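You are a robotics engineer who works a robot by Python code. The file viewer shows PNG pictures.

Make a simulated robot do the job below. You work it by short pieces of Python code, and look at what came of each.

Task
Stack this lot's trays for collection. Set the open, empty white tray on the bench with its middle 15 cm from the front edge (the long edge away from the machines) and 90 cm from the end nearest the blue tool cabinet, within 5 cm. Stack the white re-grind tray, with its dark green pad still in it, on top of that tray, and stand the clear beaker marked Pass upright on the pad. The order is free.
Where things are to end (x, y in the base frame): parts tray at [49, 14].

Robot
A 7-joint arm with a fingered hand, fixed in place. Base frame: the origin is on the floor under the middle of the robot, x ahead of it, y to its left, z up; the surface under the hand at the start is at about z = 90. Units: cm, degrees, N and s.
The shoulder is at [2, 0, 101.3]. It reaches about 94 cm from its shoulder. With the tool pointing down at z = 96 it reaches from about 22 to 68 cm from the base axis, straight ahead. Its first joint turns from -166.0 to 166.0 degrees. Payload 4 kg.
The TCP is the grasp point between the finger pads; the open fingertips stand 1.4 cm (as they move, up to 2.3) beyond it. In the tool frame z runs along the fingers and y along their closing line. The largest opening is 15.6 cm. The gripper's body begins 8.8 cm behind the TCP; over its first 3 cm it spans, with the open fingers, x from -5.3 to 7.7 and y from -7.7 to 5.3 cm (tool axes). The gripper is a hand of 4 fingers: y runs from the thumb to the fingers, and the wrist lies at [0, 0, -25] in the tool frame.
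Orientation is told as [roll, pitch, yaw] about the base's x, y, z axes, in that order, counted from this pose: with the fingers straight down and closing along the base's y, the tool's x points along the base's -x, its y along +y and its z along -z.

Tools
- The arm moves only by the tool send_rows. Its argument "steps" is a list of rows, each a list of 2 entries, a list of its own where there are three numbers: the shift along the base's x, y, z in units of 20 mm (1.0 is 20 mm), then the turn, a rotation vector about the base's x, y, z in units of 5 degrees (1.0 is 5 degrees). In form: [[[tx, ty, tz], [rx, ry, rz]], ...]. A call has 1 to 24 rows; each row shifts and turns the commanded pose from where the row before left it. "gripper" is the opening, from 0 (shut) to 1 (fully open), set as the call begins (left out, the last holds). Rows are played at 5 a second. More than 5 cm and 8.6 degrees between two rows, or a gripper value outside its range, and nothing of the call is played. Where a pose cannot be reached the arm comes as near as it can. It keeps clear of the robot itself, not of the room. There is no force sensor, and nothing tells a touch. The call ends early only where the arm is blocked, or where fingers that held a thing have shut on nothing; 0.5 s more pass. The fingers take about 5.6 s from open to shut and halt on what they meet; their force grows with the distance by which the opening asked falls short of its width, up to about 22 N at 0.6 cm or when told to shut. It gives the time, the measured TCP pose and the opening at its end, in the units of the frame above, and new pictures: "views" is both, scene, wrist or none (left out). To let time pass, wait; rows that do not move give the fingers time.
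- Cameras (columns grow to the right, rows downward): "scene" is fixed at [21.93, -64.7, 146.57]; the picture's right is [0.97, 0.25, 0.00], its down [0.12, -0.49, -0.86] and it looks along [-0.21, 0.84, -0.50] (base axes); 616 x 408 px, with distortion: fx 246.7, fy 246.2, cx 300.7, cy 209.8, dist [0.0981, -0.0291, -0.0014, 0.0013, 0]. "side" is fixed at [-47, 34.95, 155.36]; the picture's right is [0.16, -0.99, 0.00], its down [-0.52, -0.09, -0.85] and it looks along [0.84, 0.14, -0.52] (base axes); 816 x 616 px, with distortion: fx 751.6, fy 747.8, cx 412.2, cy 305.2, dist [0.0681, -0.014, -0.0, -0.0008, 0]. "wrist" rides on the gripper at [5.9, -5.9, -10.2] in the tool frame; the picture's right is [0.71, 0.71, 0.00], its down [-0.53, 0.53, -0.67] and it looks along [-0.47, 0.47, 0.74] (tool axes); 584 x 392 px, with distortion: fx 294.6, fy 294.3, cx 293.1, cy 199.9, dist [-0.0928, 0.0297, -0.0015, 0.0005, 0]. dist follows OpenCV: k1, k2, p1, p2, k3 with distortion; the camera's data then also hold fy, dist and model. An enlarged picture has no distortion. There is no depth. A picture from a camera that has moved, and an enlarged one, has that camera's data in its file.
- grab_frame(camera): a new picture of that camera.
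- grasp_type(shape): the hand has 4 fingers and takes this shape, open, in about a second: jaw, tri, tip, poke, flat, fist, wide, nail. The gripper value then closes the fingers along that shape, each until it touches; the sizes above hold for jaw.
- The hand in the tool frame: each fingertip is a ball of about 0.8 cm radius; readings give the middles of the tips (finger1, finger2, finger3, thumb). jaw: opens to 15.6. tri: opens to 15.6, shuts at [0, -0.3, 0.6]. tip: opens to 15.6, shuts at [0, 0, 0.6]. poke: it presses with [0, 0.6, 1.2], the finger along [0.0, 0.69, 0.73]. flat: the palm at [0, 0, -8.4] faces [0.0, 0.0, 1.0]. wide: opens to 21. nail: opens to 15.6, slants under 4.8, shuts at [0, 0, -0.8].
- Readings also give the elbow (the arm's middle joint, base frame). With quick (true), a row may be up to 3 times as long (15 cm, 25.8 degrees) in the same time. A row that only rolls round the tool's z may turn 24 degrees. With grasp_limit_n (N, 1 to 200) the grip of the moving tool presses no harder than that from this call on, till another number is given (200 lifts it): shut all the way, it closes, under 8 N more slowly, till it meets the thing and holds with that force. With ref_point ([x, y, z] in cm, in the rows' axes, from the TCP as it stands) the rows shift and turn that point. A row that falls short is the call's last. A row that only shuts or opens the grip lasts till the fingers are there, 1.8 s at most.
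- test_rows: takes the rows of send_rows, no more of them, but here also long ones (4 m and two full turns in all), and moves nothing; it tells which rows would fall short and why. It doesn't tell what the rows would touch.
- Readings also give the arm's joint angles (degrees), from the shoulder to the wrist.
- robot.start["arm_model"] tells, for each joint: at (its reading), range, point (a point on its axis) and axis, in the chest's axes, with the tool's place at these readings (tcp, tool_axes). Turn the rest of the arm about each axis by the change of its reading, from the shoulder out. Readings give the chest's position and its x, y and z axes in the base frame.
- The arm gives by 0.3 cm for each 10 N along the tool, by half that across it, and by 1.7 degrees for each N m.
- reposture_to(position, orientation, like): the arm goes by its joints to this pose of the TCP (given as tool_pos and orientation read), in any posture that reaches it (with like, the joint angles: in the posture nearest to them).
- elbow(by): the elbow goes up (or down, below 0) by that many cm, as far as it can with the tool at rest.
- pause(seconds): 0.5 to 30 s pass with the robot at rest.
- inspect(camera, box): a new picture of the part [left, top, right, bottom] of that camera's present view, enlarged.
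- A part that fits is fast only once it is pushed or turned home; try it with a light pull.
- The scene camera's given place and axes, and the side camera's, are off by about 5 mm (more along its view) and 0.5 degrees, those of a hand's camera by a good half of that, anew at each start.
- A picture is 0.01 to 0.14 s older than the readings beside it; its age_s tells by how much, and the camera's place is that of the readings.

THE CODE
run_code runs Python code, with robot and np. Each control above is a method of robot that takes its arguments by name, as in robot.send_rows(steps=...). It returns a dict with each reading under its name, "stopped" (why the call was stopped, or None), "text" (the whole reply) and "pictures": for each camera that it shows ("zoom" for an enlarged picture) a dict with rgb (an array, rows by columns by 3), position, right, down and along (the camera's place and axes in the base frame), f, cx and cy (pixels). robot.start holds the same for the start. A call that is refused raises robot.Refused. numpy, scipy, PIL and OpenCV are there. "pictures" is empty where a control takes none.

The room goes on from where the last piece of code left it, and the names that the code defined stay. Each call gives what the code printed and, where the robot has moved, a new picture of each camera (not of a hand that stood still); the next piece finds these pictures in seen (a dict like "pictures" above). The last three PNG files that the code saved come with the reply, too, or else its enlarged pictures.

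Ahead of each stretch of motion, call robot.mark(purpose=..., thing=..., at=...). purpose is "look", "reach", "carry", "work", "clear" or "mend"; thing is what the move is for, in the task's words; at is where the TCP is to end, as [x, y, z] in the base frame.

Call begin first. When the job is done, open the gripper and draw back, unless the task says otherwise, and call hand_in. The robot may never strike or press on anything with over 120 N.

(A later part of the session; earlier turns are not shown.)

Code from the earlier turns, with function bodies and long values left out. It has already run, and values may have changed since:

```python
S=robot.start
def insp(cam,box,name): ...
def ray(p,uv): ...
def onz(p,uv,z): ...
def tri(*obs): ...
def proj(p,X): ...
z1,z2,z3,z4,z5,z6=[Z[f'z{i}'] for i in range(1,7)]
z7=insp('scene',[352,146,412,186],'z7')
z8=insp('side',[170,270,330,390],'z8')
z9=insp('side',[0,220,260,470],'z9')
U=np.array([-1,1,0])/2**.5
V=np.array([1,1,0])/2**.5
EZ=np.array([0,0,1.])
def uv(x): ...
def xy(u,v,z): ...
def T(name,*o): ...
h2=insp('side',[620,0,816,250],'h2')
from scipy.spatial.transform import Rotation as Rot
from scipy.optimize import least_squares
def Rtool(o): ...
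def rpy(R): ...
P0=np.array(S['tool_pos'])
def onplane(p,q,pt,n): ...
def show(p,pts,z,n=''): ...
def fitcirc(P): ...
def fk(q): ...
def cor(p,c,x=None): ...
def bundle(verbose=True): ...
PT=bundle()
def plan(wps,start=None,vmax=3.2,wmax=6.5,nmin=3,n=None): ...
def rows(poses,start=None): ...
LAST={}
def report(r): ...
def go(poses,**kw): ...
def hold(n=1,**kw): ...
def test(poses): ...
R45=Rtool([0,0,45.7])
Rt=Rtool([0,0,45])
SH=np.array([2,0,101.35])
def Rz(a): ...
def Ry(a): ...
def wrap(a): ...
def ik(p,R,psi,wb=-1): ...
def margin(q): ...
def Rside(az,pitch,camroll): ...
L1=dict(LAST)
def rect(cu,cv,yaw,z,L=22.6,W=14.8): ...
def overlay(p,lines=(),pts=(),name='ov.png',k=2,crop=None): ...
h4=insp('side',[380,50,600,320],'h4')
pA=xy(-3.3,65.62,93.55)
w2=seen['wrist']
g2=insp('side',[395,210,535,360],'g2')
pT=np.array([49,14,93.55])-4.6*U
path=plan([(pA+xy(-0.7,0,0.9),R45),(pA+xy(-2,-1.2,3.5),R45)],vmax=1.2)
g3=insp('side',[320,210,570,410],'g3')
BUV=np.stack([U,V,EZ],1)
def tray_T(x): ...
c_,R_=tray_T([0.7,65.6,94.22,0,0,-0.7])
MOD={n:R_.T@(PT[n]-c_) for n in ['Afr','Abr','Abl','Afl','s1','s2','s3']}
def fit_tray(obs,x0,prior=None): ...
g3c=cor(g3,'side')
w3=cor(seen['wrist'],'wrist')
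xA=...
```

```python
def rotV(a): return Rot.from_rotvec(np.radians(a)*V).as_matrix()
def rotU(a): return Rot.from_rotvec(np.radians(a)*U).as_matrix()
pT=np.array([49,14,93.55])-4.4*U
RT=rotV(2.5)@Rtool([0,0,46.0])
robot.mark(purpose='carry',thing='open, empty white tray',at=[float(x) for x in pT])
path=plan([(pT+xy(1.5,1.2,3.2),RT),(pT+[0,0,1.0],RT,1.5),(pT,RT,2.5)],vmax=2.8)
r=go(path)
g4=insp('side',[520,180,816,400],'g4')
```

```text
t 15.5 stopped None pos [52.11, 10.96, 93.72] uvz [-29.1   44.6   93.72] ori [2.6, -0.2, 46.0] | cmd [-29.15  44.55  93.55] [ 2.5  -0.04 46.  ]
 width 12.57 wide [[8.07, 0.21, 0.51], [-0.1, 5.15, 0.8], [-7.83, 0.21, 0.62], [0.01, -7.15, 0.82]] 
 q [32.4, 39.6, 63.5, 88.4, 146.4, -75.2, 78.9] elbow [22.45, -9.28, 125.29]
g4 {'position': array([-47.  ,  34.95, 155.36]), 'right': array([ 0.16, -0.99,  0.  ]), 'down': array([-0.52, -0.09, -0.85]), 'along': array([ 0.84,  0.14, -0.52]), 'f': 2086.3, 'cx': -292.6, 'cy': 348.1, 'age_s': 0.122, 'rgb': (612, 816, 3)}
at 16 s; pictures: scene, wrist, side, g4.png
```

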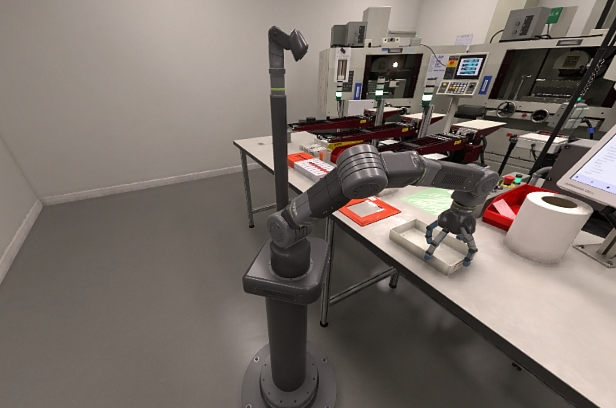

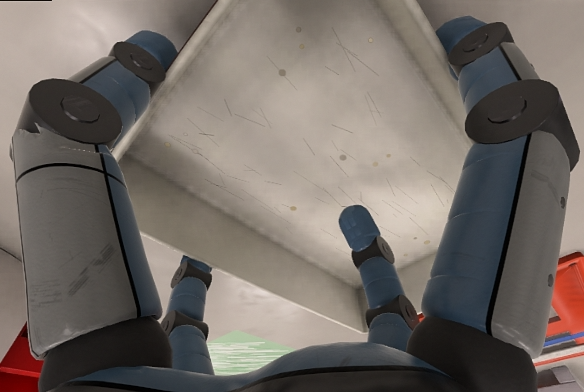

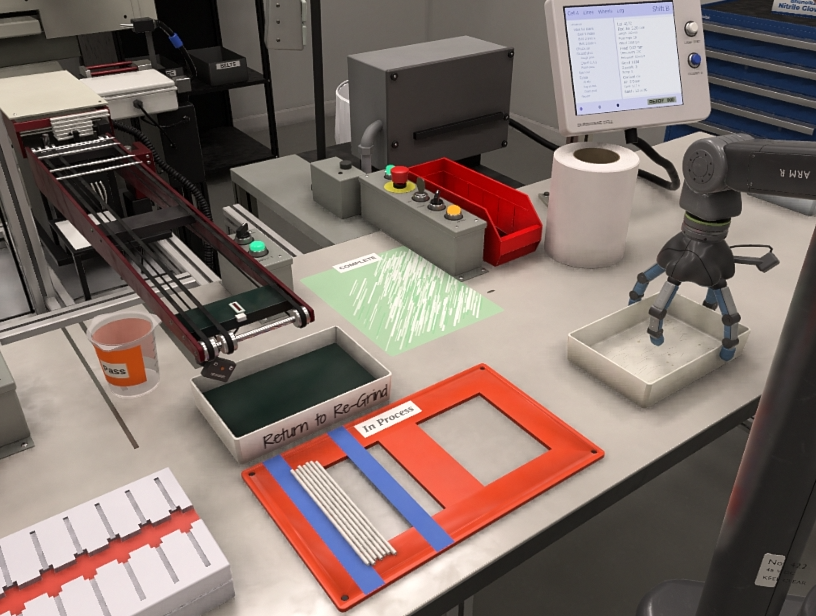

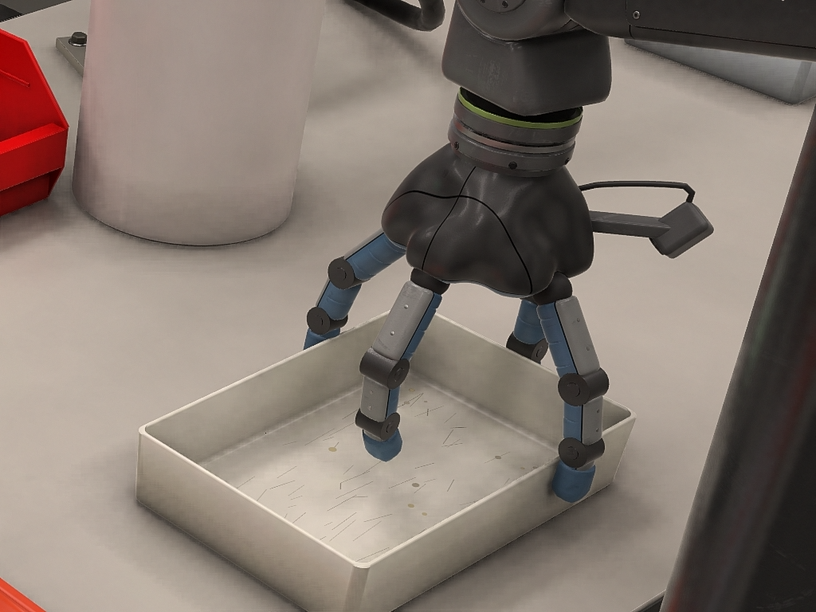

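```python
g4c=cor(g4,'side'); w4=cor(seen['wrist'],'wrist')
xA=fit_tray([(g4c,'Afr',(633,414)),(g4c,'Abl',(142,430)),(g4c,'Afl',(361,564)),(g4c,'s1',(415.5,485)),(g4c,'s2',(332,449)),(g4c,'s3',(498,457.5)),(w4,'s1',(343,157.5)),(w4,'s2',(293,208.5)),(w4,'s3',(282.5,72.5))],[-24.7,44.5,94.2,0,0,0])
print('offset from TCP',xA[:3]-uv(LAST['tool_pos']), xy(*xA[:3]))
r=robot.grab_frame(camera='wrist'); print(r['text'])
b1=insp('side',[180,310,410,480],'b1')
```

```text
fit u v z / rot about u v z [-24.32  44.54  94.28  -0.12   0.33   0.8 ] max res 0.1
offset from TCP [ 4.77 -0.06  0.56] [48.69 14.29 94.28]
taken
b1 {'position': array([-47.  ,  34.95, 155.36]), 'right': array([ 0.16, -0.99,  0.  ]), 'down': array([-0.52, -0.09, -0.85]), 'along': array([ 0.84,  0.14, -0.52]), 'f': 2685.5, 'cx': 823.7, 'cy': -15.4, 'age_s': 0.122, 'rgb': (612, 816, 3)}
at 16 s; pictures: b1.png
```

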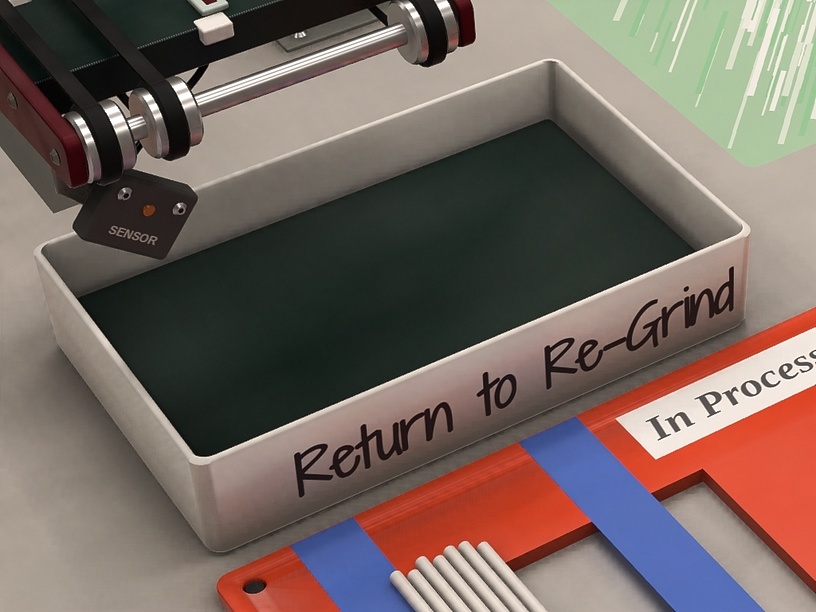

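```python
def jt(p,q,pos,ori,axis,off):
    R=Rtool(ori); pos=np.array(pos); n=R[:,axis]; return R.T@(onplane(cor(p,'side'),q,pos+n*off,n)-pos)
print('r=8.6'); 
for q,o in [((521,303),0),((446,382),.95),((407,443),.9),((391,477),0)]: print(jt(h2,q,P0,S['orientation'],0,o))
print('r=11.35')
for q,o in [((425,393),0),((452,476),.95),((473,532),.9),((501,558),0)]: print(jt(h4,q,L1['tool_pos'],L1['orientation'],1,o))
for q,o in [((279,463),.95),((249,512),.9),((223,538),0)]: print(jt(h4,q,L1['tool_pos'],L1['orientation'],0,o))
print('g2')
for q,o in [((447,278),0),((477,424),.95),((485,508),.9),((501,560),0)]: print(jt(g2,q,[48.66,44.12,93.7],[-.2,-.2,45.6],1,o))
for q,o in [((270,270),0),((234,407),.95),((239,482),.9),((247,511),0)]: print(jt(g2,q,[48.66,44.12,93.7],[-.2,-.2,45.6],0,o))
print('g4')
for q,o in [((573,388),.95),((571,452),.9),((571,485),0),((340,272),.95),((319,322),.9)]: print(jt(g4,q,LAST['tool_pos'],LAST['orientation'],1,o))
for q,o in [((396,373),.95),((389,427),.9),((383,443),0)]: print(jt(g4,q,LAST['tool_pos'],LAST['orientation'],0,o))
z8c,z7c,z9c,z3c=cor(z8,'side'),cor(z7,'scene'),cor(z9,'side'),cor(z3,'side')
T('right rail tip bottom',(z8c,(731,260)),(z7c,(221,168)))
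T('right rail tip top',(z8c,(729,206)),(z7c,(221,131)))
T('sensor low',(z8c,(290,571)),(z7c,(62,189)))
for q in [(160,525),(190,470),(225,442),(337,477),(130,470)]: print('sensor',uv(onplane(z8c,q,xy(0,62.4,0),V)))
b1c=cor(b1,'side')
xB=fit_tray([(b1c,'Afr',(747,229)),(b1c,'Abr',(550,60)),(b1c,'Abl',(37,251)),(b1c,'Afl',(202,460))],[23.7,66.2,94.22,0,0,0],prior=np.array([0,0,10,10,10,0]))
```

```text
r=8.6
[ 0.    4.28 -8.41]
[ 0.95  7.12 -4.72]
[ 0.9   8.36 -1.51]
[0.   8.66 0.69]
r=11.35
[ 4.41  0.   -9.05]
[ 8.12  0.95 -5.5 ]
[10.12  0.9  -2.7 ]
[11.65  0.   -1.37]
[ 0.95  7.97 -5.47]
[ 0.9  10.1  -2.88]
[-0.   11.33 -1.11]
g2
[ 4.36  0.   -8.86]
[ 7.35  0.95 -4.75]
[ 7.96  0.9  -1.54]
[7.99 0.   1.05]
[ 0.    4.4  -8.66]
[ 0.95  6.65 -4.32]
[ 0.9   6.36 -1.  ]
[0.   5.3  1.19]
g4
[ 7.2   0.95 -4.83]
[ 8.01  0.9  -1.44]
[8.07 0.   0.88]
[-7.27  0.95 -4.8 ]
[-7.93  0.9  -1.32]
[ 0.95  6.75 -4.45]
[ 0.9   6.11 -0.95]
[0.   4.8  0.99]
right rail tip bottom [ 27.88  59.21 104.84] uvz [ 22.15  61.58 104.84] [0.04, 0.04]
right rail tip top [ 27.57  59.06 106.67] uvz [ 22.27  61.26 106.67] [0.11, 0.11]
sensor low [20.36 68.16 99.96] uvz [33.8  62.59 99.96] [0.01, 0.01]
sensor [ 36.67  62.4  102.69]
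sensor [ 35.78  62.4  103.85]
sensor [ 34.88  62.4  104.26]
sensor [ 32.4  62.4 102.2]
sensor [ 37.11  62.4  104.43]
fit u v z / rot about u v z [23.88 66.05 94.22  0.    0.    0.03] max res 0.05
at 16 s; pictures: none, as the robot has not moved
```

```python
FR=[0.8,5.3,8.6,11.35]
FJ=np.array([[[4.3,-9],[4.6,-3.8],[2.4,-1.0],[.8,.6]],[[4.3,-9],[6.65,-4.35],[6.3,-1.0],[5.3,.82]],[[4.3,-9],[7.2,-4.72],[8.36,-1.5],[8.6,.6]],[[4.3,-9],[8.05,-5.5],[10.1,-2.8],[11.35,-1.15]]])
def finger(r): return np.array([[np.interp(r,FR,FJ[:,j,k]) for k in range(2)] for j in range(4)])
FD={'f1':(1,0),'f2':(0,1),'f3':(-1,0),'th':(0,-1)}
def handpts(r):
    out={}
    for i,(n,d) in enumerate(FD.items()):
        J=finger(r[i] if np.ndim(r) else r); rad=[1.05,1.3,1.1,0.82]; L=[]
        for j in range(3):
            for s in np.linspace(0,1,7):
                a=J[j]*(1-s)+J[j+1]*s; rr=rad[j] if s==0 else rad[j+1] if s==1 else [1.05,.95,.85][j]
                L.append([a[0]*d[0],a[0]*d[1],a[1],rr])
        out[n]=np.array(L)
    an=np.linspace(0,2*np.pi,48,endpoint=False)
    cyl=lambda R,zs:np.array([[R*np.cos(a),R*np.sin(a),z,0] for a in an for z in zs])
    out['palm']=cyl(5.35,np.linspace(-8.4,-13.5,8)); out['neck']=cyl(3.3,np.linspace(-13.5,-18.5,6)); out['wrist']=cyl(4.4,np.linspace(-18.5,-28.5,10))
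    out['cam']=np.array([[6.6,-6.6,-11,2.0],[5,-5,-11,1]])
    return out
def box(lo,hi):
    lo,hi=np.array(lo),np.array(hi)
    def f(P):
        d=np.maximum(lo-P,P-hi); return np.linalg.norm(np.maximum(d,0),axis=1)+np.minimum(d.max(1),0)
    return f
def conv(P):
    zl=104.75-0.075*np.maximum(P[:,1]-61.3,0)
    d=np.stack([np.maximum(22.15-P[:,0],P[:,0]-36.9),60.8-P[:,1],np.maximum(np.minimum(zl,104.2)-P[:,2],P[:,2]-107.3)],1)
    return np.linalg.norm(np.maximum(d,0),axis=1)+np.minimum(d.max(1),0)
def sensor(P):
    a=np.radians(42); Q=P-[34.6,62.8,102.4]; Q=np.stack([Q[:,0]*np.cos(a)+Q[:,2]*np.sin(a),Q[:,1],-Q[:,0]*np.sin(a)+Q[:,2]*np.cos(a)],1)
    return box([-2.2,-.9,-1.4],[2.0,.9,1.4])(Q)
def traywalls(cu,cv,z1,zf):
    bs=[box([cu-11.3,cv-7.4,z1-4.35],[cu+11.3,cv-7.0,z1]),box([cu-11.3,cv+7.0,z1-4.35],[cu+11.3,cv+7.4,z1]),box([cu-11.3,cv-7.4,z1-4.35],[cu-10.9,cv+7.4,z1]),box([cu+10.9,cv-7.4,z1-4.35],[cu+11.3,cv+7.4,z1]),box([cu-11,cv-7,z1-4.35],[cu+11,cv+7,zf])]
    return lambda P:np.min([b(P) for b in bs],0)
OB={'conv':conv,'sensor':sensor,'bench':lambda P:P[:,2]-89.9,'foam':box([43.1,41.7,89],[75,59.2,94.55]),'orange':box([-2.8,34,89],[35.5,57.9,90.7]),'B':traywalls(23.88,66.05,94.22,91.65),'A':traywalls(-24.32,44.54,94.25,90.2)}
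def clear(p,R,r,obs=None):
    H=handpts(r); res={}
    for on,f in OB.items():
        if obs and on not in obs: continue
        for n,P in H.items(): res[(on,n)]=float((f(uv(p+P[:,:3]@R.T))-P[:,3]).min())
    return res
def worst(poses,r,thr=2.0,obs=None):
    W={}
    for i,(p,R) in enumerate(poses):
        for k,d in clear(p,R,r(i) if callable(r) else r,obs).items():
            if d<W.get(k,(thr,))[0]: W[k]=(round(d,2),i)
    return sorted(W.items(),key=lambda x:x[1])
for tilt,u0,z in [(10,17.5,93.6),(13,18.0,93.6),(15,18.3,93.65),(15,18.6,93.65),(17,18.6,93.75)]:
    R=rotV(tilt)@Rt; p=xy(u0,66.05,z)
    print(tilt,u0,'wrist',np.linalg.norm(p-25.04*R[:,2]-SH).round(1),'pinch',uv(p+R@[8,0,.55]),'thumb',uv(p+R@[0,-7,.75]),worst([(p,R)],9.15))
```

```text
10 17.5 wrist 68.4 pinch [17.6  58.05 93.06] thumb [10.74 66.05 91.65] [(('B', 'f1'), (0.62, 0)), (('B', 'f3'), (0.62, 0)), (('conv', 'f2'), (1.03, 0)), (('bench', 'th'), (1.04, 0)), (('conv', 'palm'), (1.09, 0)), (('orange', 'f1'), (1.83, 0))]
13 18.0 wrist 68.2 pinch [18.12 58.05 93.06] thumb [11.35 66.05 91.29] [(('bench', 'th'), (0.58, 0)), (('B', 'f1'), (0.61, 0)), (('B', 'f3'), (0.61, 0)), (('conv', 'f2'), (0.9, 0)), (('conv', 'palm'), (1.11, 0)), (('orange', 'f1'), (1.84, 0))]
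15 18.3 wrist 68.0 pinch [18.44 58.05 93.12] thumb [11.73 66.05 91.11] [(('bench', 'th'), (0.32, 0)), (('B', 'f1'), (0.63, 0)), (('B', 'f3'), (0.63, 0)), (('conv', 'f2'), (0.81, 0)), (('conv', 'palm'), (1.1, 0)), (('orange', 'f1'), (1.89, 0))]
15 18.6 wrist 68.1 pinch [18.74 58.05 93.12] thumb [12.03 66.05 91.11] [(('bench', 'th'), (0.32, 0)), (('conv', 'f2'), (0.6, 0)), (('B', 'f1'), (0.63, 0)), (('B', 'f3'), (0.63, 0)), (('conv', 'palm'), (0.82, 0)), (('B', 'th'), (1.71, 0)), (('orange', 'f1'), (1.89, 0))]
17 18.6 wrist 67.9 pinch [18.76 58.05 93.22] thumb [12.13 66.05 90.99] [(('bench', 'th'), (0.12, 0)), (('B', 'f1'), (0.68, 0)), (('B', 'f3'), (0.68, 0)), (('conv', 'f2'), (0.69, 0)), (('conv', 'palm'), (1.11, 0)), (('B', 'th'), (1.71, 0)), (('orange', 'f1'), (1.99, 0))]
at 16 s; pictures: none, as the robot has not moved
```

```python
RB=rotV(14)@Rt; pB=xy(18.3,66.05,93.5); pBpre=xy(13.5,66.05,95.3)
up=[(pT+xy(0,0,3.2),RT),(pT+xy(3,3,5.5),rotV(4)@Rt),(xy(8,65.6,98),RB),(pBpre,RB,1.4)]
path=plan(up,vmax=3.2); print(len(path),worst(path,9.3)); 
print(worst(plan([(xy(15.5,66.05,93.8),RB),(pB,RB)],start=(pBpre,RB),vmax=1),9.3))
test(path+[(pB,RB)])
```

```text
20 [(('A', 'f1'), (1.08, 0)), (('A', 'f3'), (1.1, 0)), (('B', 'f1'), (1.3, 19)), (('B', 'f3'), (1.3, 19)), (('A', 'th'), (1.89, 0))]
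[(('bench', 'th'), (0.38, 6)), (('B', 'f1'), (0.66, 7)), (('B', 'f3'), (0.66, 7)), (('conv', 'f2'), (0.83, 7)), (('conv', 'palm'), (1.03, 7)), (('orange', 'f1'), (1.83, 6))]
every row is in reach
fingertips at the last pose, as now bent (base frame): [[27.9, 54.2, 93.0], [30.0, 63.3, 94.0], [39.0, 65.4, 93.0], [38.6, 54.8, 91.0]]
at 16 s; pictures: scene, wrist, side
```

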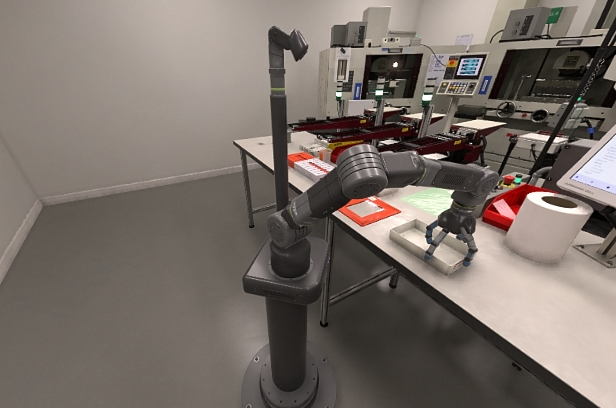

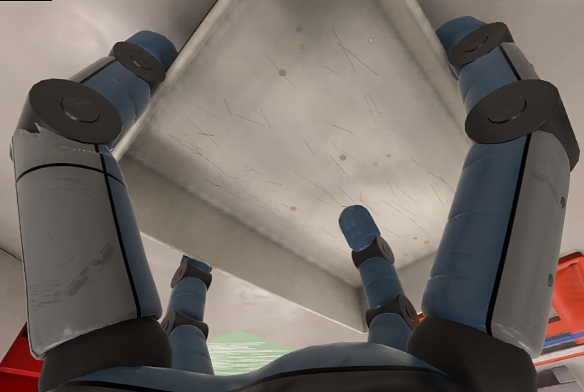

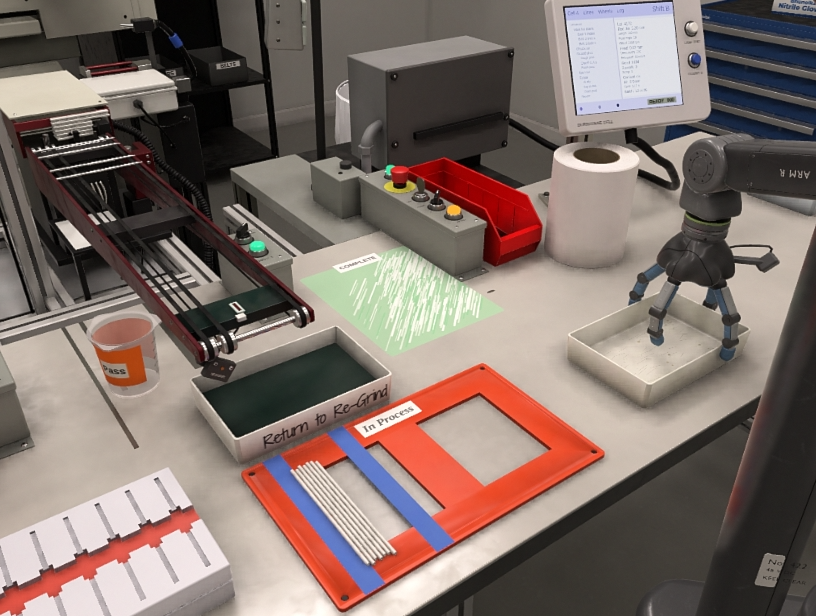

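```python
robot.mark(purpose='clear',thing='open, empty white tray',at=[float(x) for x in pT])
r=hold(1,gripper=0.81)
if min(np.hypot(t[0],t[1]) for t in r['fingertips'])>8.8:
    robot.mark(purpose='reach',thing='white re-grind tray',at=[float(x) for x in pB])
    r=go(path)
    g5=insp('side',[180,190,500,480],'g5')
```

```text
t 17.3 stopped None pos [52.12, 10.92, 93.67] uvz [-29.13  44.58  93.67] ori [2.4, 0.1, 46.1] | cmd [-29.15  44.55  93.55] [ 2.5  -0.04 46.  ]
 width 17.26 wide [[9.55, -0.04, 0.08], [0.01, 9.37, 0.32], [-9.35, 0.02, 0.23], [0.01, -9.31, 0.23]] 
 q [32.3, 39.6, 63.4, 88.4, 146.2, -75.3, 79.0] elbow [22.52, -9.05, 125.34]
t 21.8 stopped None pos [37.08, 56.25, 95.15] uvz [13.56 65.99 95.15] ori [14.0, 0.1, 44.9] | cmd [13.5  66.05 95.3 ] [14.  0. 45.]
 width 17.06 wide [[9.29, 0.04, 0.2], [0.01, 9.37, 0.32], [-9.34, 0.04, 0.18], [0.01, -9.31, 0.23]] 
 q [-35.3, 63.4, 59.8, 37.3, 142.2, -89.6, 112.6] elbow [24.46, 19.92, 114.21]
g5 {'position': array([-47.  ,  34.95, 155.36]), 'right': array([ 0.16, -0.99,  0.  ]), 'down': array([-0.52, -0.09, -0.85]), 'along': array([ 0.84,  0.14, -0.52]), 'f': 1583.7, 'cx': 558.4, 'cy': 243.3, 'age_s': 0.097, 'rgb': (612, 816, 3)}
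at 22 s; pictures: scene, wrist, side, g5.png
```

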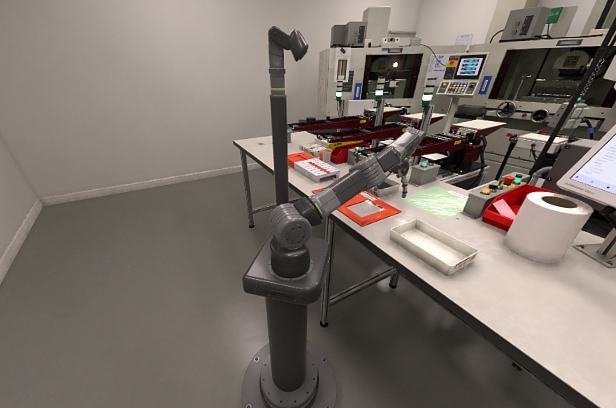

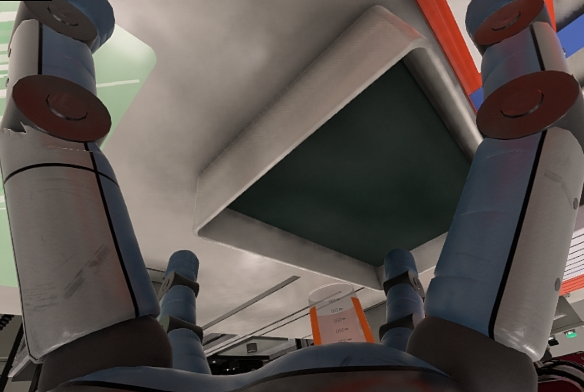

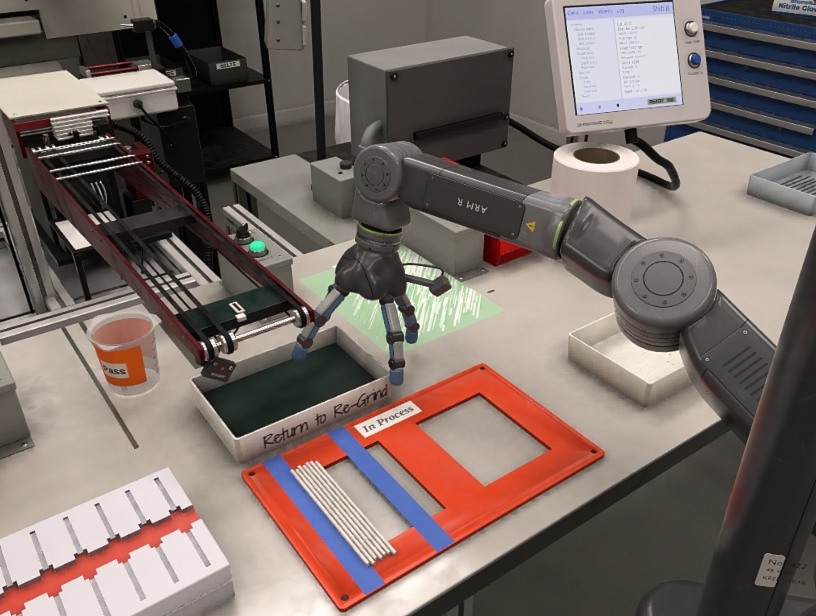

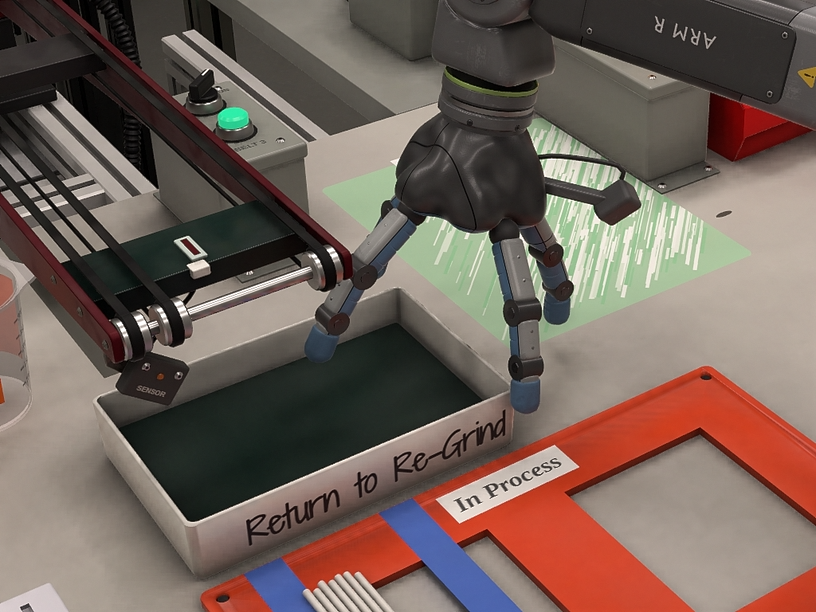

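```python
w5=seen['wrist']; L5=dict(LAST)
overlay(cor(w5,'wrist'),[rect(23.88,66.05,0,94.22),rect(23.88,66.05,0,89.9,22.2,14.4)],[PT['b200']])
wb=insp('wrist',[290,270,390,360],'wb')
sa=insp('scene',[380,205,490,285],'sa')
```

```text
wb {'position': array([ 38.75,  46.21, 103.89]), 'right': array([-0.98, -0.01,  0.17]), 'down': array([0.13, 0.62, 0.77]), 'along': array([-0.12,  0.78, -0.61]), 'f': 1203.1, 'cx': 93.4, 'cy': -288.6, 'age_s': 0.099, 'rgb': (391, 584, 3)}
sa {'position': array([ 21.93, -64.7 , 146.57]), 'right': array([0.97, 0.25, 0.  ]), 'down': array([ 0.12, -0.49, -0.86]), 'along': array([-0.21,  0.84, -0.5 ]), 'f': 1283.8, 'cx': -365.1, 'cy': 24.7, 'age_s': 0.094, 'rgb': (411, 616, 3)}
at 22 s; pictures: ov.png, wb.png, sa.png
```

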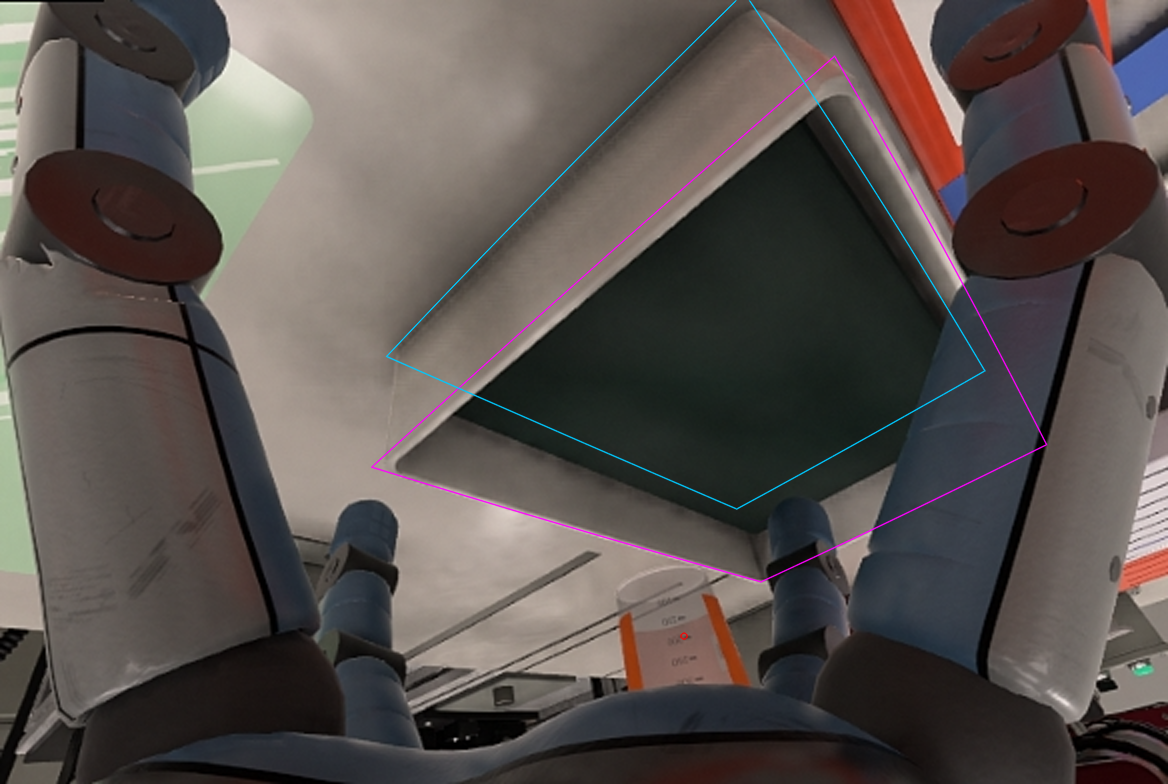

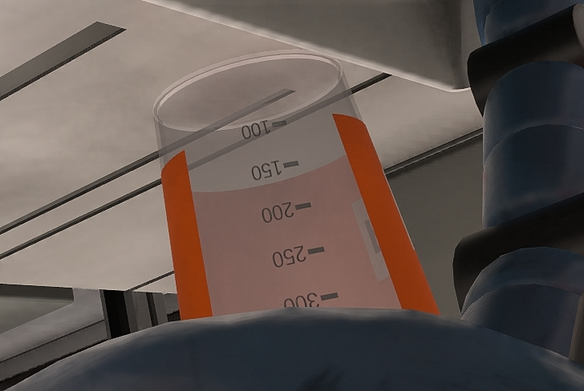

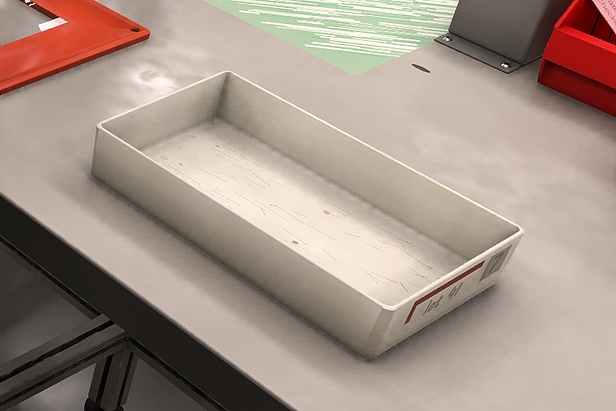

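```python
sac=cor(sa,'scene')
xA2=fit_tray([(sac,'Afr',(391,308)),(sac,'Abr',(522,230)),(sac,'Abl',(228,71)),(sac,'Afl',(98,125))],[-24.3,44.5,94.22,0,0,0],prior=np.array([0,0,10,10,10,0]))
pB=xy(18.25,66.08,93.7)
robot.mark(purpose='reach',thing='white re-grind tray',at=[float(x) for x in pB])
r=go(plan([(xy(15.8,66.08,93.95),RB),(pB,RB)],vmax=1.2))
if not r['stopped'] and np.linalg.norm(np.array(r['tool_pos'])-pB)<0.4:
    r=hold(1,gripper=0.55,grasp_limit_n=16)
g6=insp('side',[180,220,460,480],'g6')
```

```text
fit u v z / rot about u v z [-24.37  44.67  94.22   0.    -0.     0.04] max res 0.09
t 23.6 stopped None pos [33.75, 59.55, 93.67] uvz [18.24 65.97 93.67] ori [14.0, 0.1, 44.9] | cmd [18.25 66.08 93.7 ] [14.  0. 45.]
 width 17.06 wide [[9.29, 0.04, 0.2], [0.01, 9.37, 0.32], [-9.34, 0.04, 0.18], [0.01, -9.31, 0.23]] 
 q [-41.1, 65.8, 59.0, 33.9, 141.1, -88.7, 115.3] elbow [23.06, 22.54, 112.66]
t 25.9 stopped None pos [33.72, 59.57, 93.65] uvz [18.28 65.97 93.65] ori [13.8, 0.2, 44.9] | cmd [18.25 66.08 93.7 ] [14.  0. 45.]
 width 11.63 wide [[7.94, 0.21, 0.74], [0.0, 3.83, 0.61], [-7.85, 0.11, 0.67], [0.0, -6.36, 0.78]] 
 q [-41.3, 65.8, 58.9, 33.9, 141.0, -88.8, 115.3] elbow [22.67, 22.49, 112.91]
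g6 {'position': array([-47.  ,  34.95, 155.36]), 'right': array([ 0.16, -0.99,  0.  ]), 'down': array([-0.52, -0.09, -0.85]), 'along': array([ 0.84,  0.14, -0.52]), 'f': 1765.5, 'cx': 622.5, 'cy': 200.8, 'age_s': 0.119, 'rgb': (612, 816, 3)}
at 26 s; pictures: scene, wrist, side, g6.png
```

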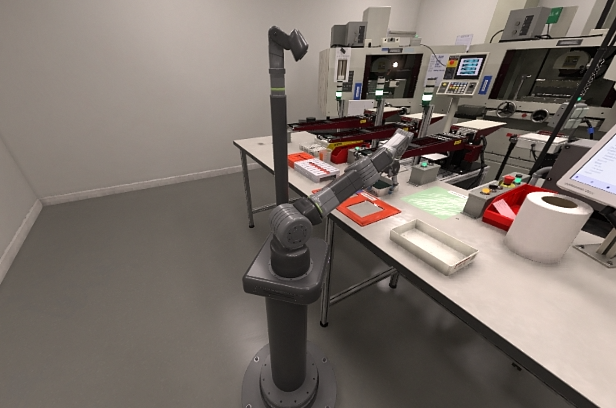

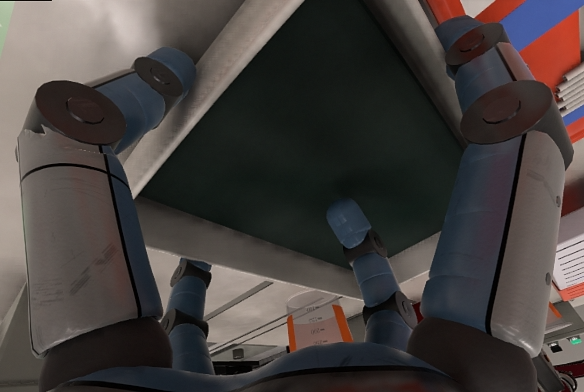

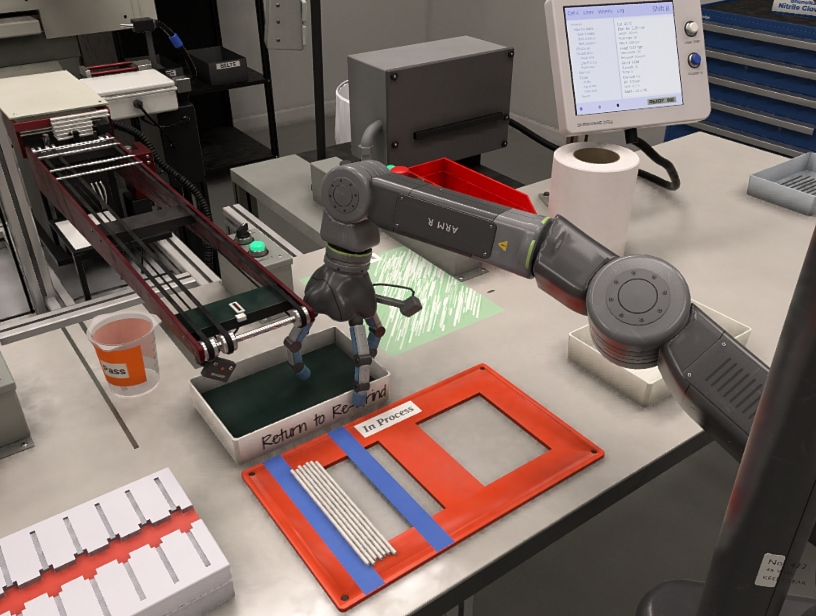

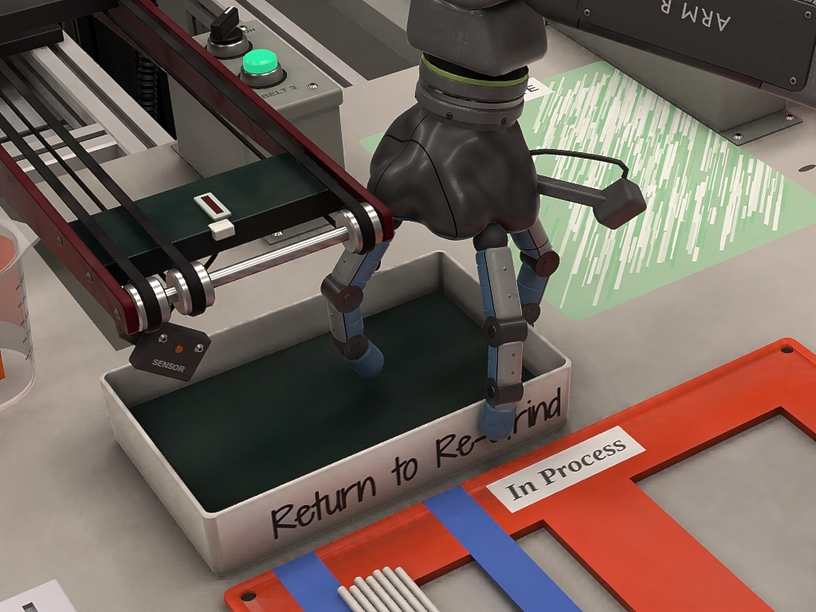

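```python
g6c=cor(g6,'side')
xB=fit_tray([(g6c,'Afr',(569,363)),(g6c,'Abr',(441,252)),(g6c,'Abl',(102,378)),(g6c,'Afl',(210,515))],[24,66,94.22,0,0,0])
print('offset',xB[:3]-uv(LAST['tool_pos']))
robot.mark(purpose='carry',thing='white re-grind tray',at=[float(x) for x in xy(-30.2,44.6,98.0)])
r=go(plan([(pB+xy(-1.2,0,0.7),RB),(pB+xy(-7,0,2.3),RB)],vmax=1.6))
g7=insp('side',[200,200,520,470],'g7')
```

```text
fit u v z / rot about u v z [24.11 65.94 94.27  0.32  0.17 -0.01] max res 0.05
offset [ 5.83 -0.02  0.62]
t 28.2 stopped None pos [38.78, 54.6, 95.96] uvz [11.19 66.03 95.96] ori [14.1, 0.0, 45.0] | cmd [11.25 66.08 96.  ] [14.  0. 45.]
 width 11.7 wide [[7.94, 0.11, 0.7], [-0.01, 3.77, 0.59], [-7.79, 0.18, 0.63], [0.05, -6.59, 0.8]] 
 q [-33.0, 62.9, 60.4, 37.4, 142.2, -90.6, 110.8] elbow [25.53, 18.96, 114.46]
g7 {'position': array([-47.  ,  34.95, 155.36]), 'right': array([ 0.16, -0.99,  0.  ]), 'down': array([-0.52, -0.09, -0.85]), 'along': array([ 0.84,  0.14, -0.52]), 'f': 1700.3, 'cx': 524.7, 'cy': 238.6, 'age_s': 0.106, 'rgb': (612, 816, 3)}
at 28 s; pictures: scene, wrist, side, g7.png
```

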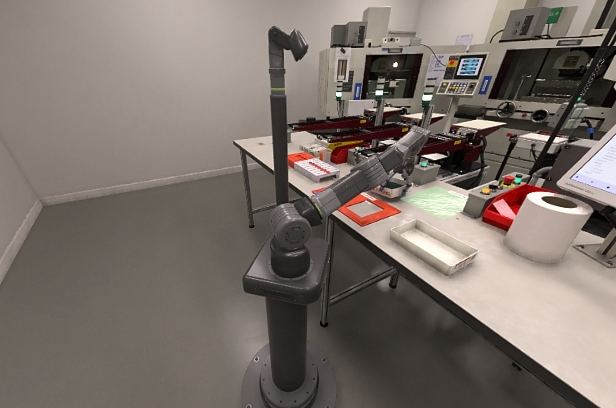

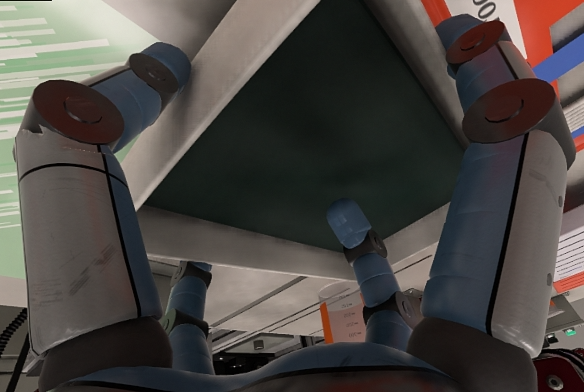

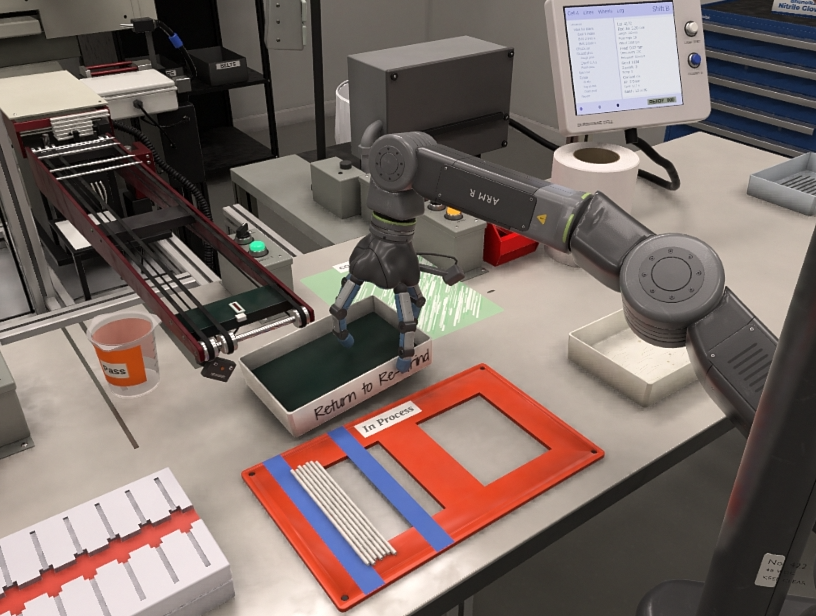

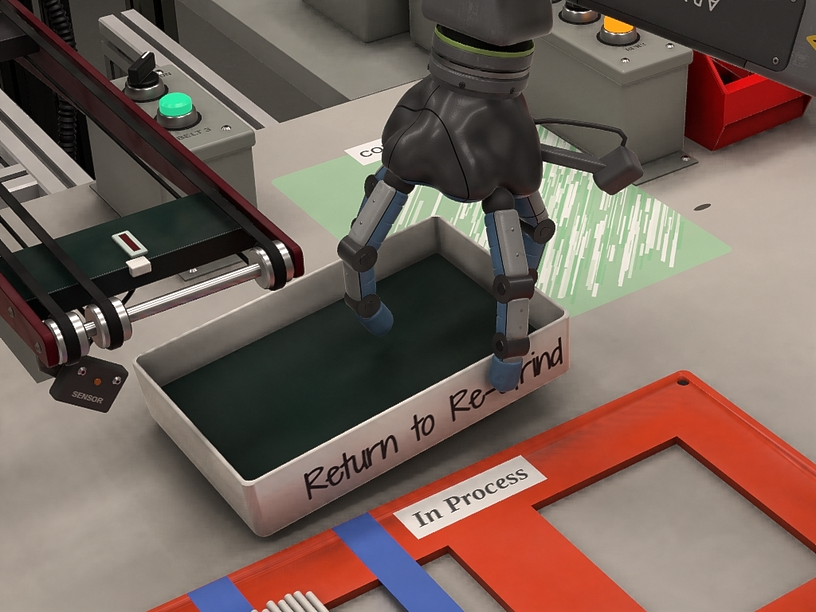

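```python
g7c=cor(g7,'side'); w7=seen['wrist']
MOD['bfl']=np.array([10.9,-7.03,-4.33])
print('check bottom corner model',proj(g6c,tray_T(xB)[0]+tray_T(xB)[1]@MOD['bfl']))
xB=fit_tray([(g7c,'Afr',(567,317)),(g7c,'Abr',(437,217)),(g7c,'Abl',(135,360)),(g7c,'Afl',(250,483)),(g7c,'bfl',(262,536))],[17,66,96,0,0,0])
print('offset',xB[:3]-uv(LAST['tool_pos']))
c,R=tray_T(xB); print('far bottom',uv(c+R@[11,0,-4.33]))
def trayline(x,z=0,L=22.6,W=14.8):
    c,R=tray_T(x); return np.array([c+R@[s*L/2,t*W/2,z] for s,t in [(-1,-1),(1,-1),(1,1),(-1,1),(-1,-1)]])
overlay(cor(w7,'wrist'),[trayline(xB),trayline(xB,-2.6,21.8,14)])
```

```text
check bottom corner model [[221.63 577.35]]
fit u v z / rot about u v z [16.83 66.38 95.63 -0.5  -5.68  0.44] max res 0.09
offset [ 5.65  0.35 -0.33]
far bottom [27.35 66.34 90.23]
at 28 s; pictures: ov.png
```

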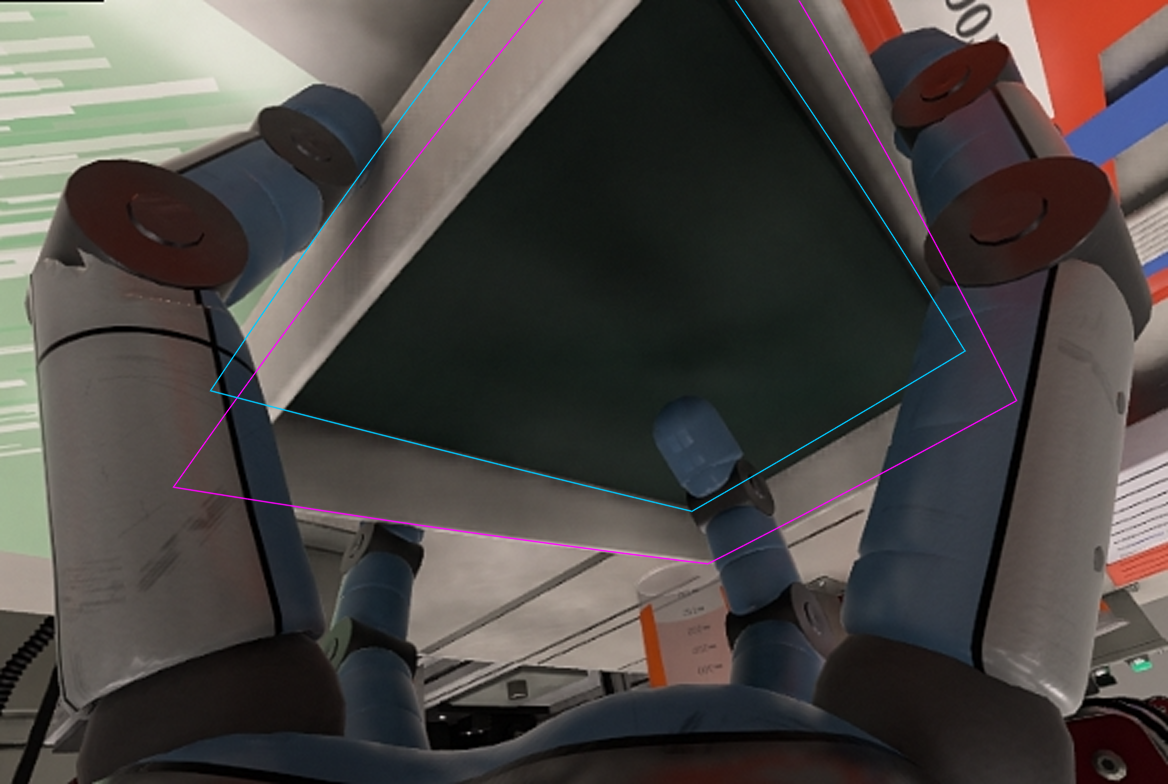

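```python
r=robot.pause(seconds=2.0); report(r)
w8=robot.grab_frame(camera='wrist')['pictures']['wrist']
g8=insp('side',[200,200,520,470],'g8')
overlay(cor(w8,'wrist'),[trayline(xB),trayline(xB,-2.6,21.8,14)])
```

```text
t 30.2 stopped None pos [38.79, 54.62, 95.97] uvz [11.19 66.05 95.97] ori [14.1, 0.1, 45.0] | cmd [11.25 66.08 96.  ] [14.  0. 45.]
 width 12.04 wide [[7.98, 0.01, 0.64], [0.07, 4.15, 0.56], [-7.79, 0.17, 0.72], [0.0, -6.6, 0.76]] 
 q [-32.8, 62.8, 60.5, 37.6, 142.2, -90.4, 110.8] elbow [25.13, 19.12, 114.59]
g8 {'position': array([-47.  ,  34.95, 155.36]), 'right': array([ 0.16, -0.99,  0.  ]), 'down': array([-0.52, -0.09, -0.85]), 'along': array([ 0.84,  0.14, -0.52]), 'f': 1700.3, 'cx': 524.7, 'cy': 238.6, 'age_s': 0.108, 'rgb': (612, 816, 3)}
at 30 s; pictures: scene, wrist, side, g8.png, ov.png
```

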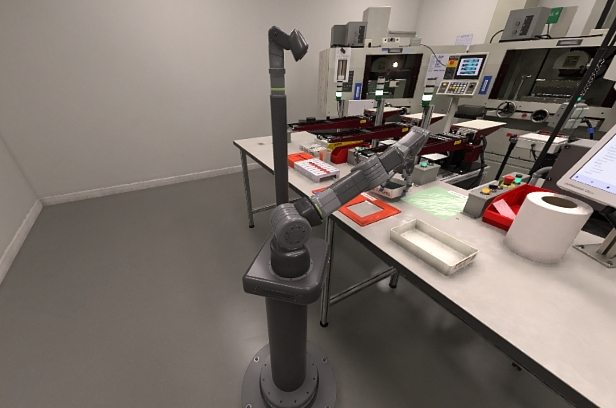

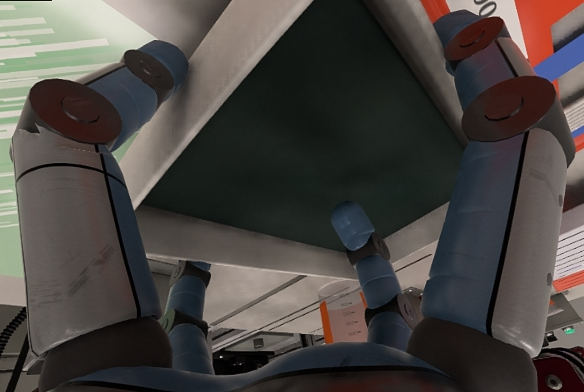

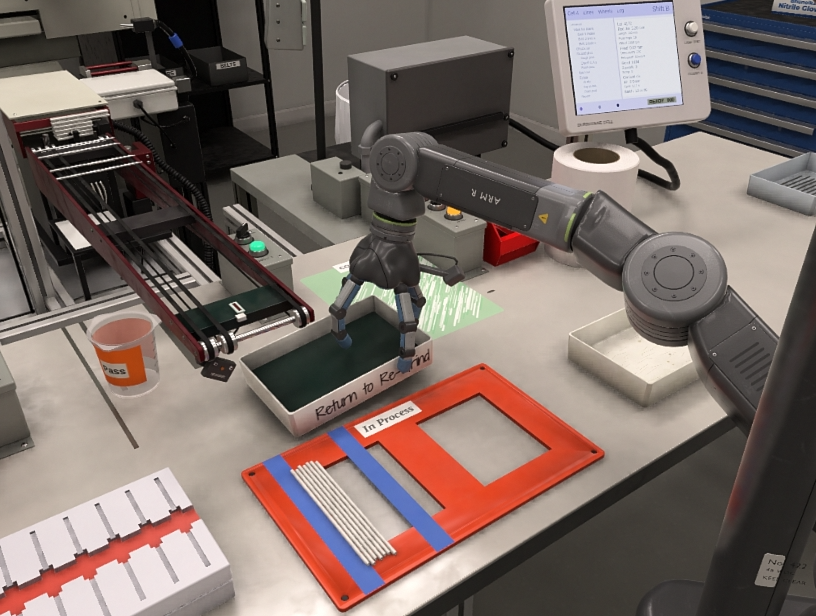

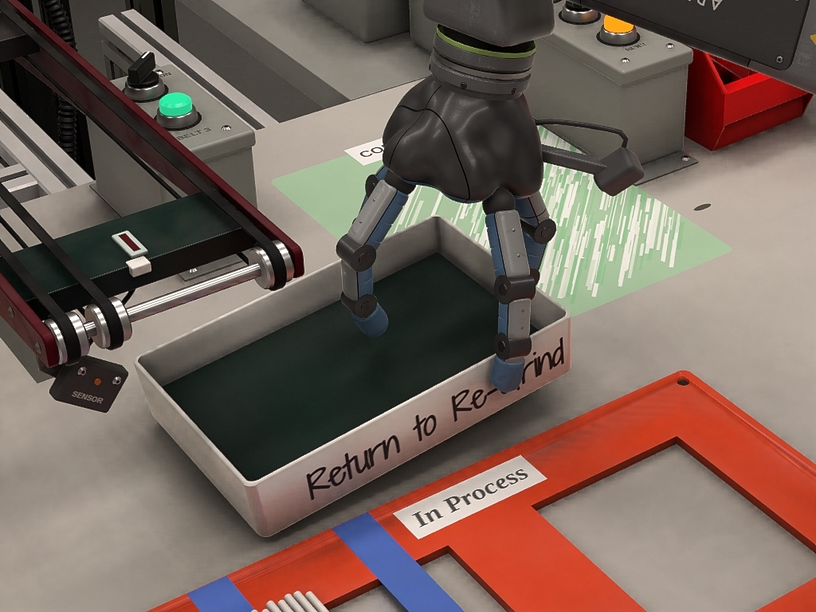

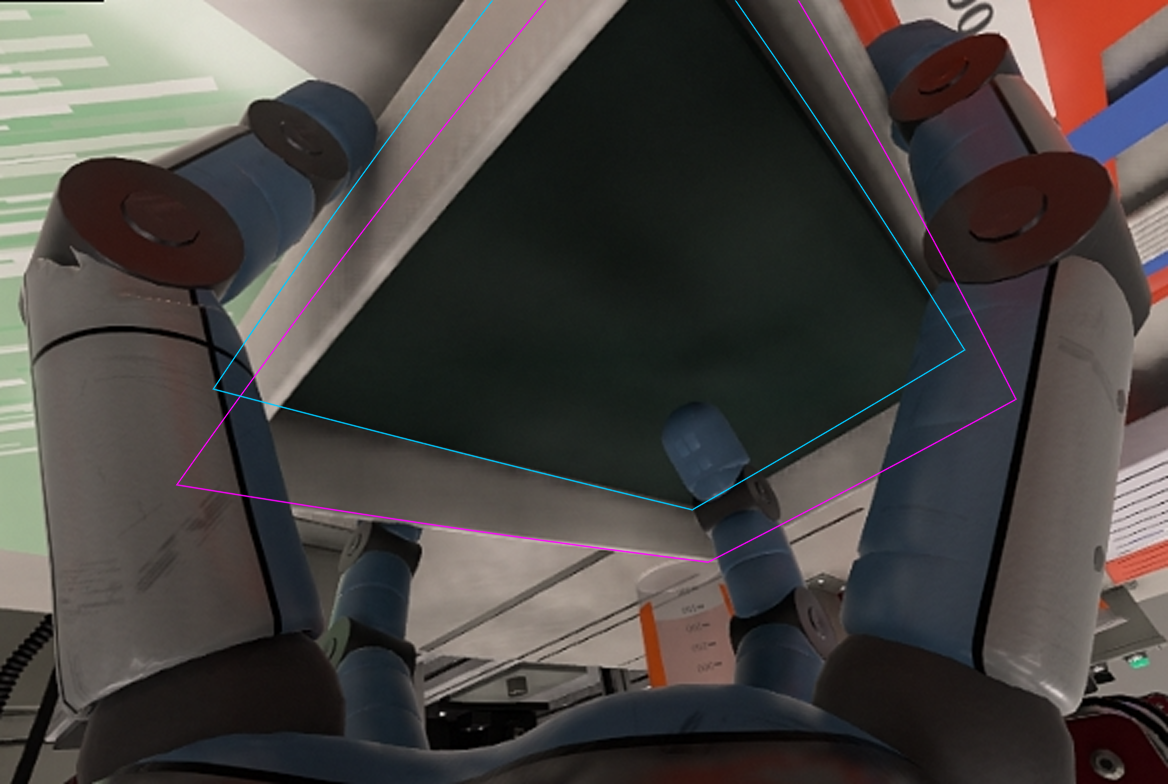

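```python
EDG={'Rin':([-11.03,0,0],[0,1,0]),'Rout':([-11.3,0,0],[0,1,0]),'Bout':([0,7.38,0],[1,0,0]),'Bin':([0,7.11,0],[1,0,0]),'Fout':([0,-7.38,0],[1,0,0]),'Fin':([0,-7.11,0],[1,0,0]),'Lout':([11.3,0,0],[0,1,0])}
def fit_tray2(obs,edges,x0,prior=None):
    def res(x):
        c,R=tray_T(x); r=[]
        for p,n,q in obs:
            o,d=ray(p,q); e=c+R@(MOD[n] if isinstance(n,str) else np.array(n))-o; r+=list(e-d*(d@e))
        for p,n,q in edges:
            o,d=ray(p,q); a=c+R@EDG[n][0]; m=np.cross(d,R@EDG[n][1]); r.append((a-o)@m/np.linalg.norm(m))
        if prior is not None: r+=list((x-np.array(x0))*prior)
        return r
    r=least_squares(res,x0); print('fit u v z / rot about u v z',r.x,'max res',np.abs(r.fun).max().round(2)); return r.x
g8c=cor(g8,'side'); w8c=cor(w8,'wrist')
xB=fit_tray2([(g8c,'Afr',(568,317)),(g8c,'Abr',(438,217)),(g8c,'Abl',(137,360)),(g8c,'Afl',(252,483)),(g8c,'bfl',(264,536))],
  [(w8c,'Rin',(314,0)),(w8c,'Rin',(225,103)),(w8c,'Rin',(136,209)),(w8c,'Bout',(150,256)),(w8c,'Bout',(320,277.5))],[17,66,96,0,0,0])
print('offset',xB[:3]-uv(LAST['tool_pos']))
c,R=tray_T(xB); print('far bottom',uv(c+R@[11,0,-4.33]))
Rh=Rtool(LAST['orientation']); ph=np.array(LAST['tool_pos'])
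for t in LAST['fingertips']: print('tip in tray frame',R.T@(ph+Rh@t-c))
```

```text
fit u v z / rot about u v z [17.12 65.67 96.18 -0.19 -5.52  0.7 ] max res 0.16
offset [ 5.93 -0.38  0.21]
far bottom [27.65 65.56 90.81]
tip in tray frame [-5.57 -7.68 -1.34]
tip in tray frame [-1.79  0.29  0.08]
tip in tray frame [-5.57  8.09 -1.45]
tip in tray frame [-11.85   0.22  -3.71]
at 30 s; pictures: none, as the robot has not moved
```

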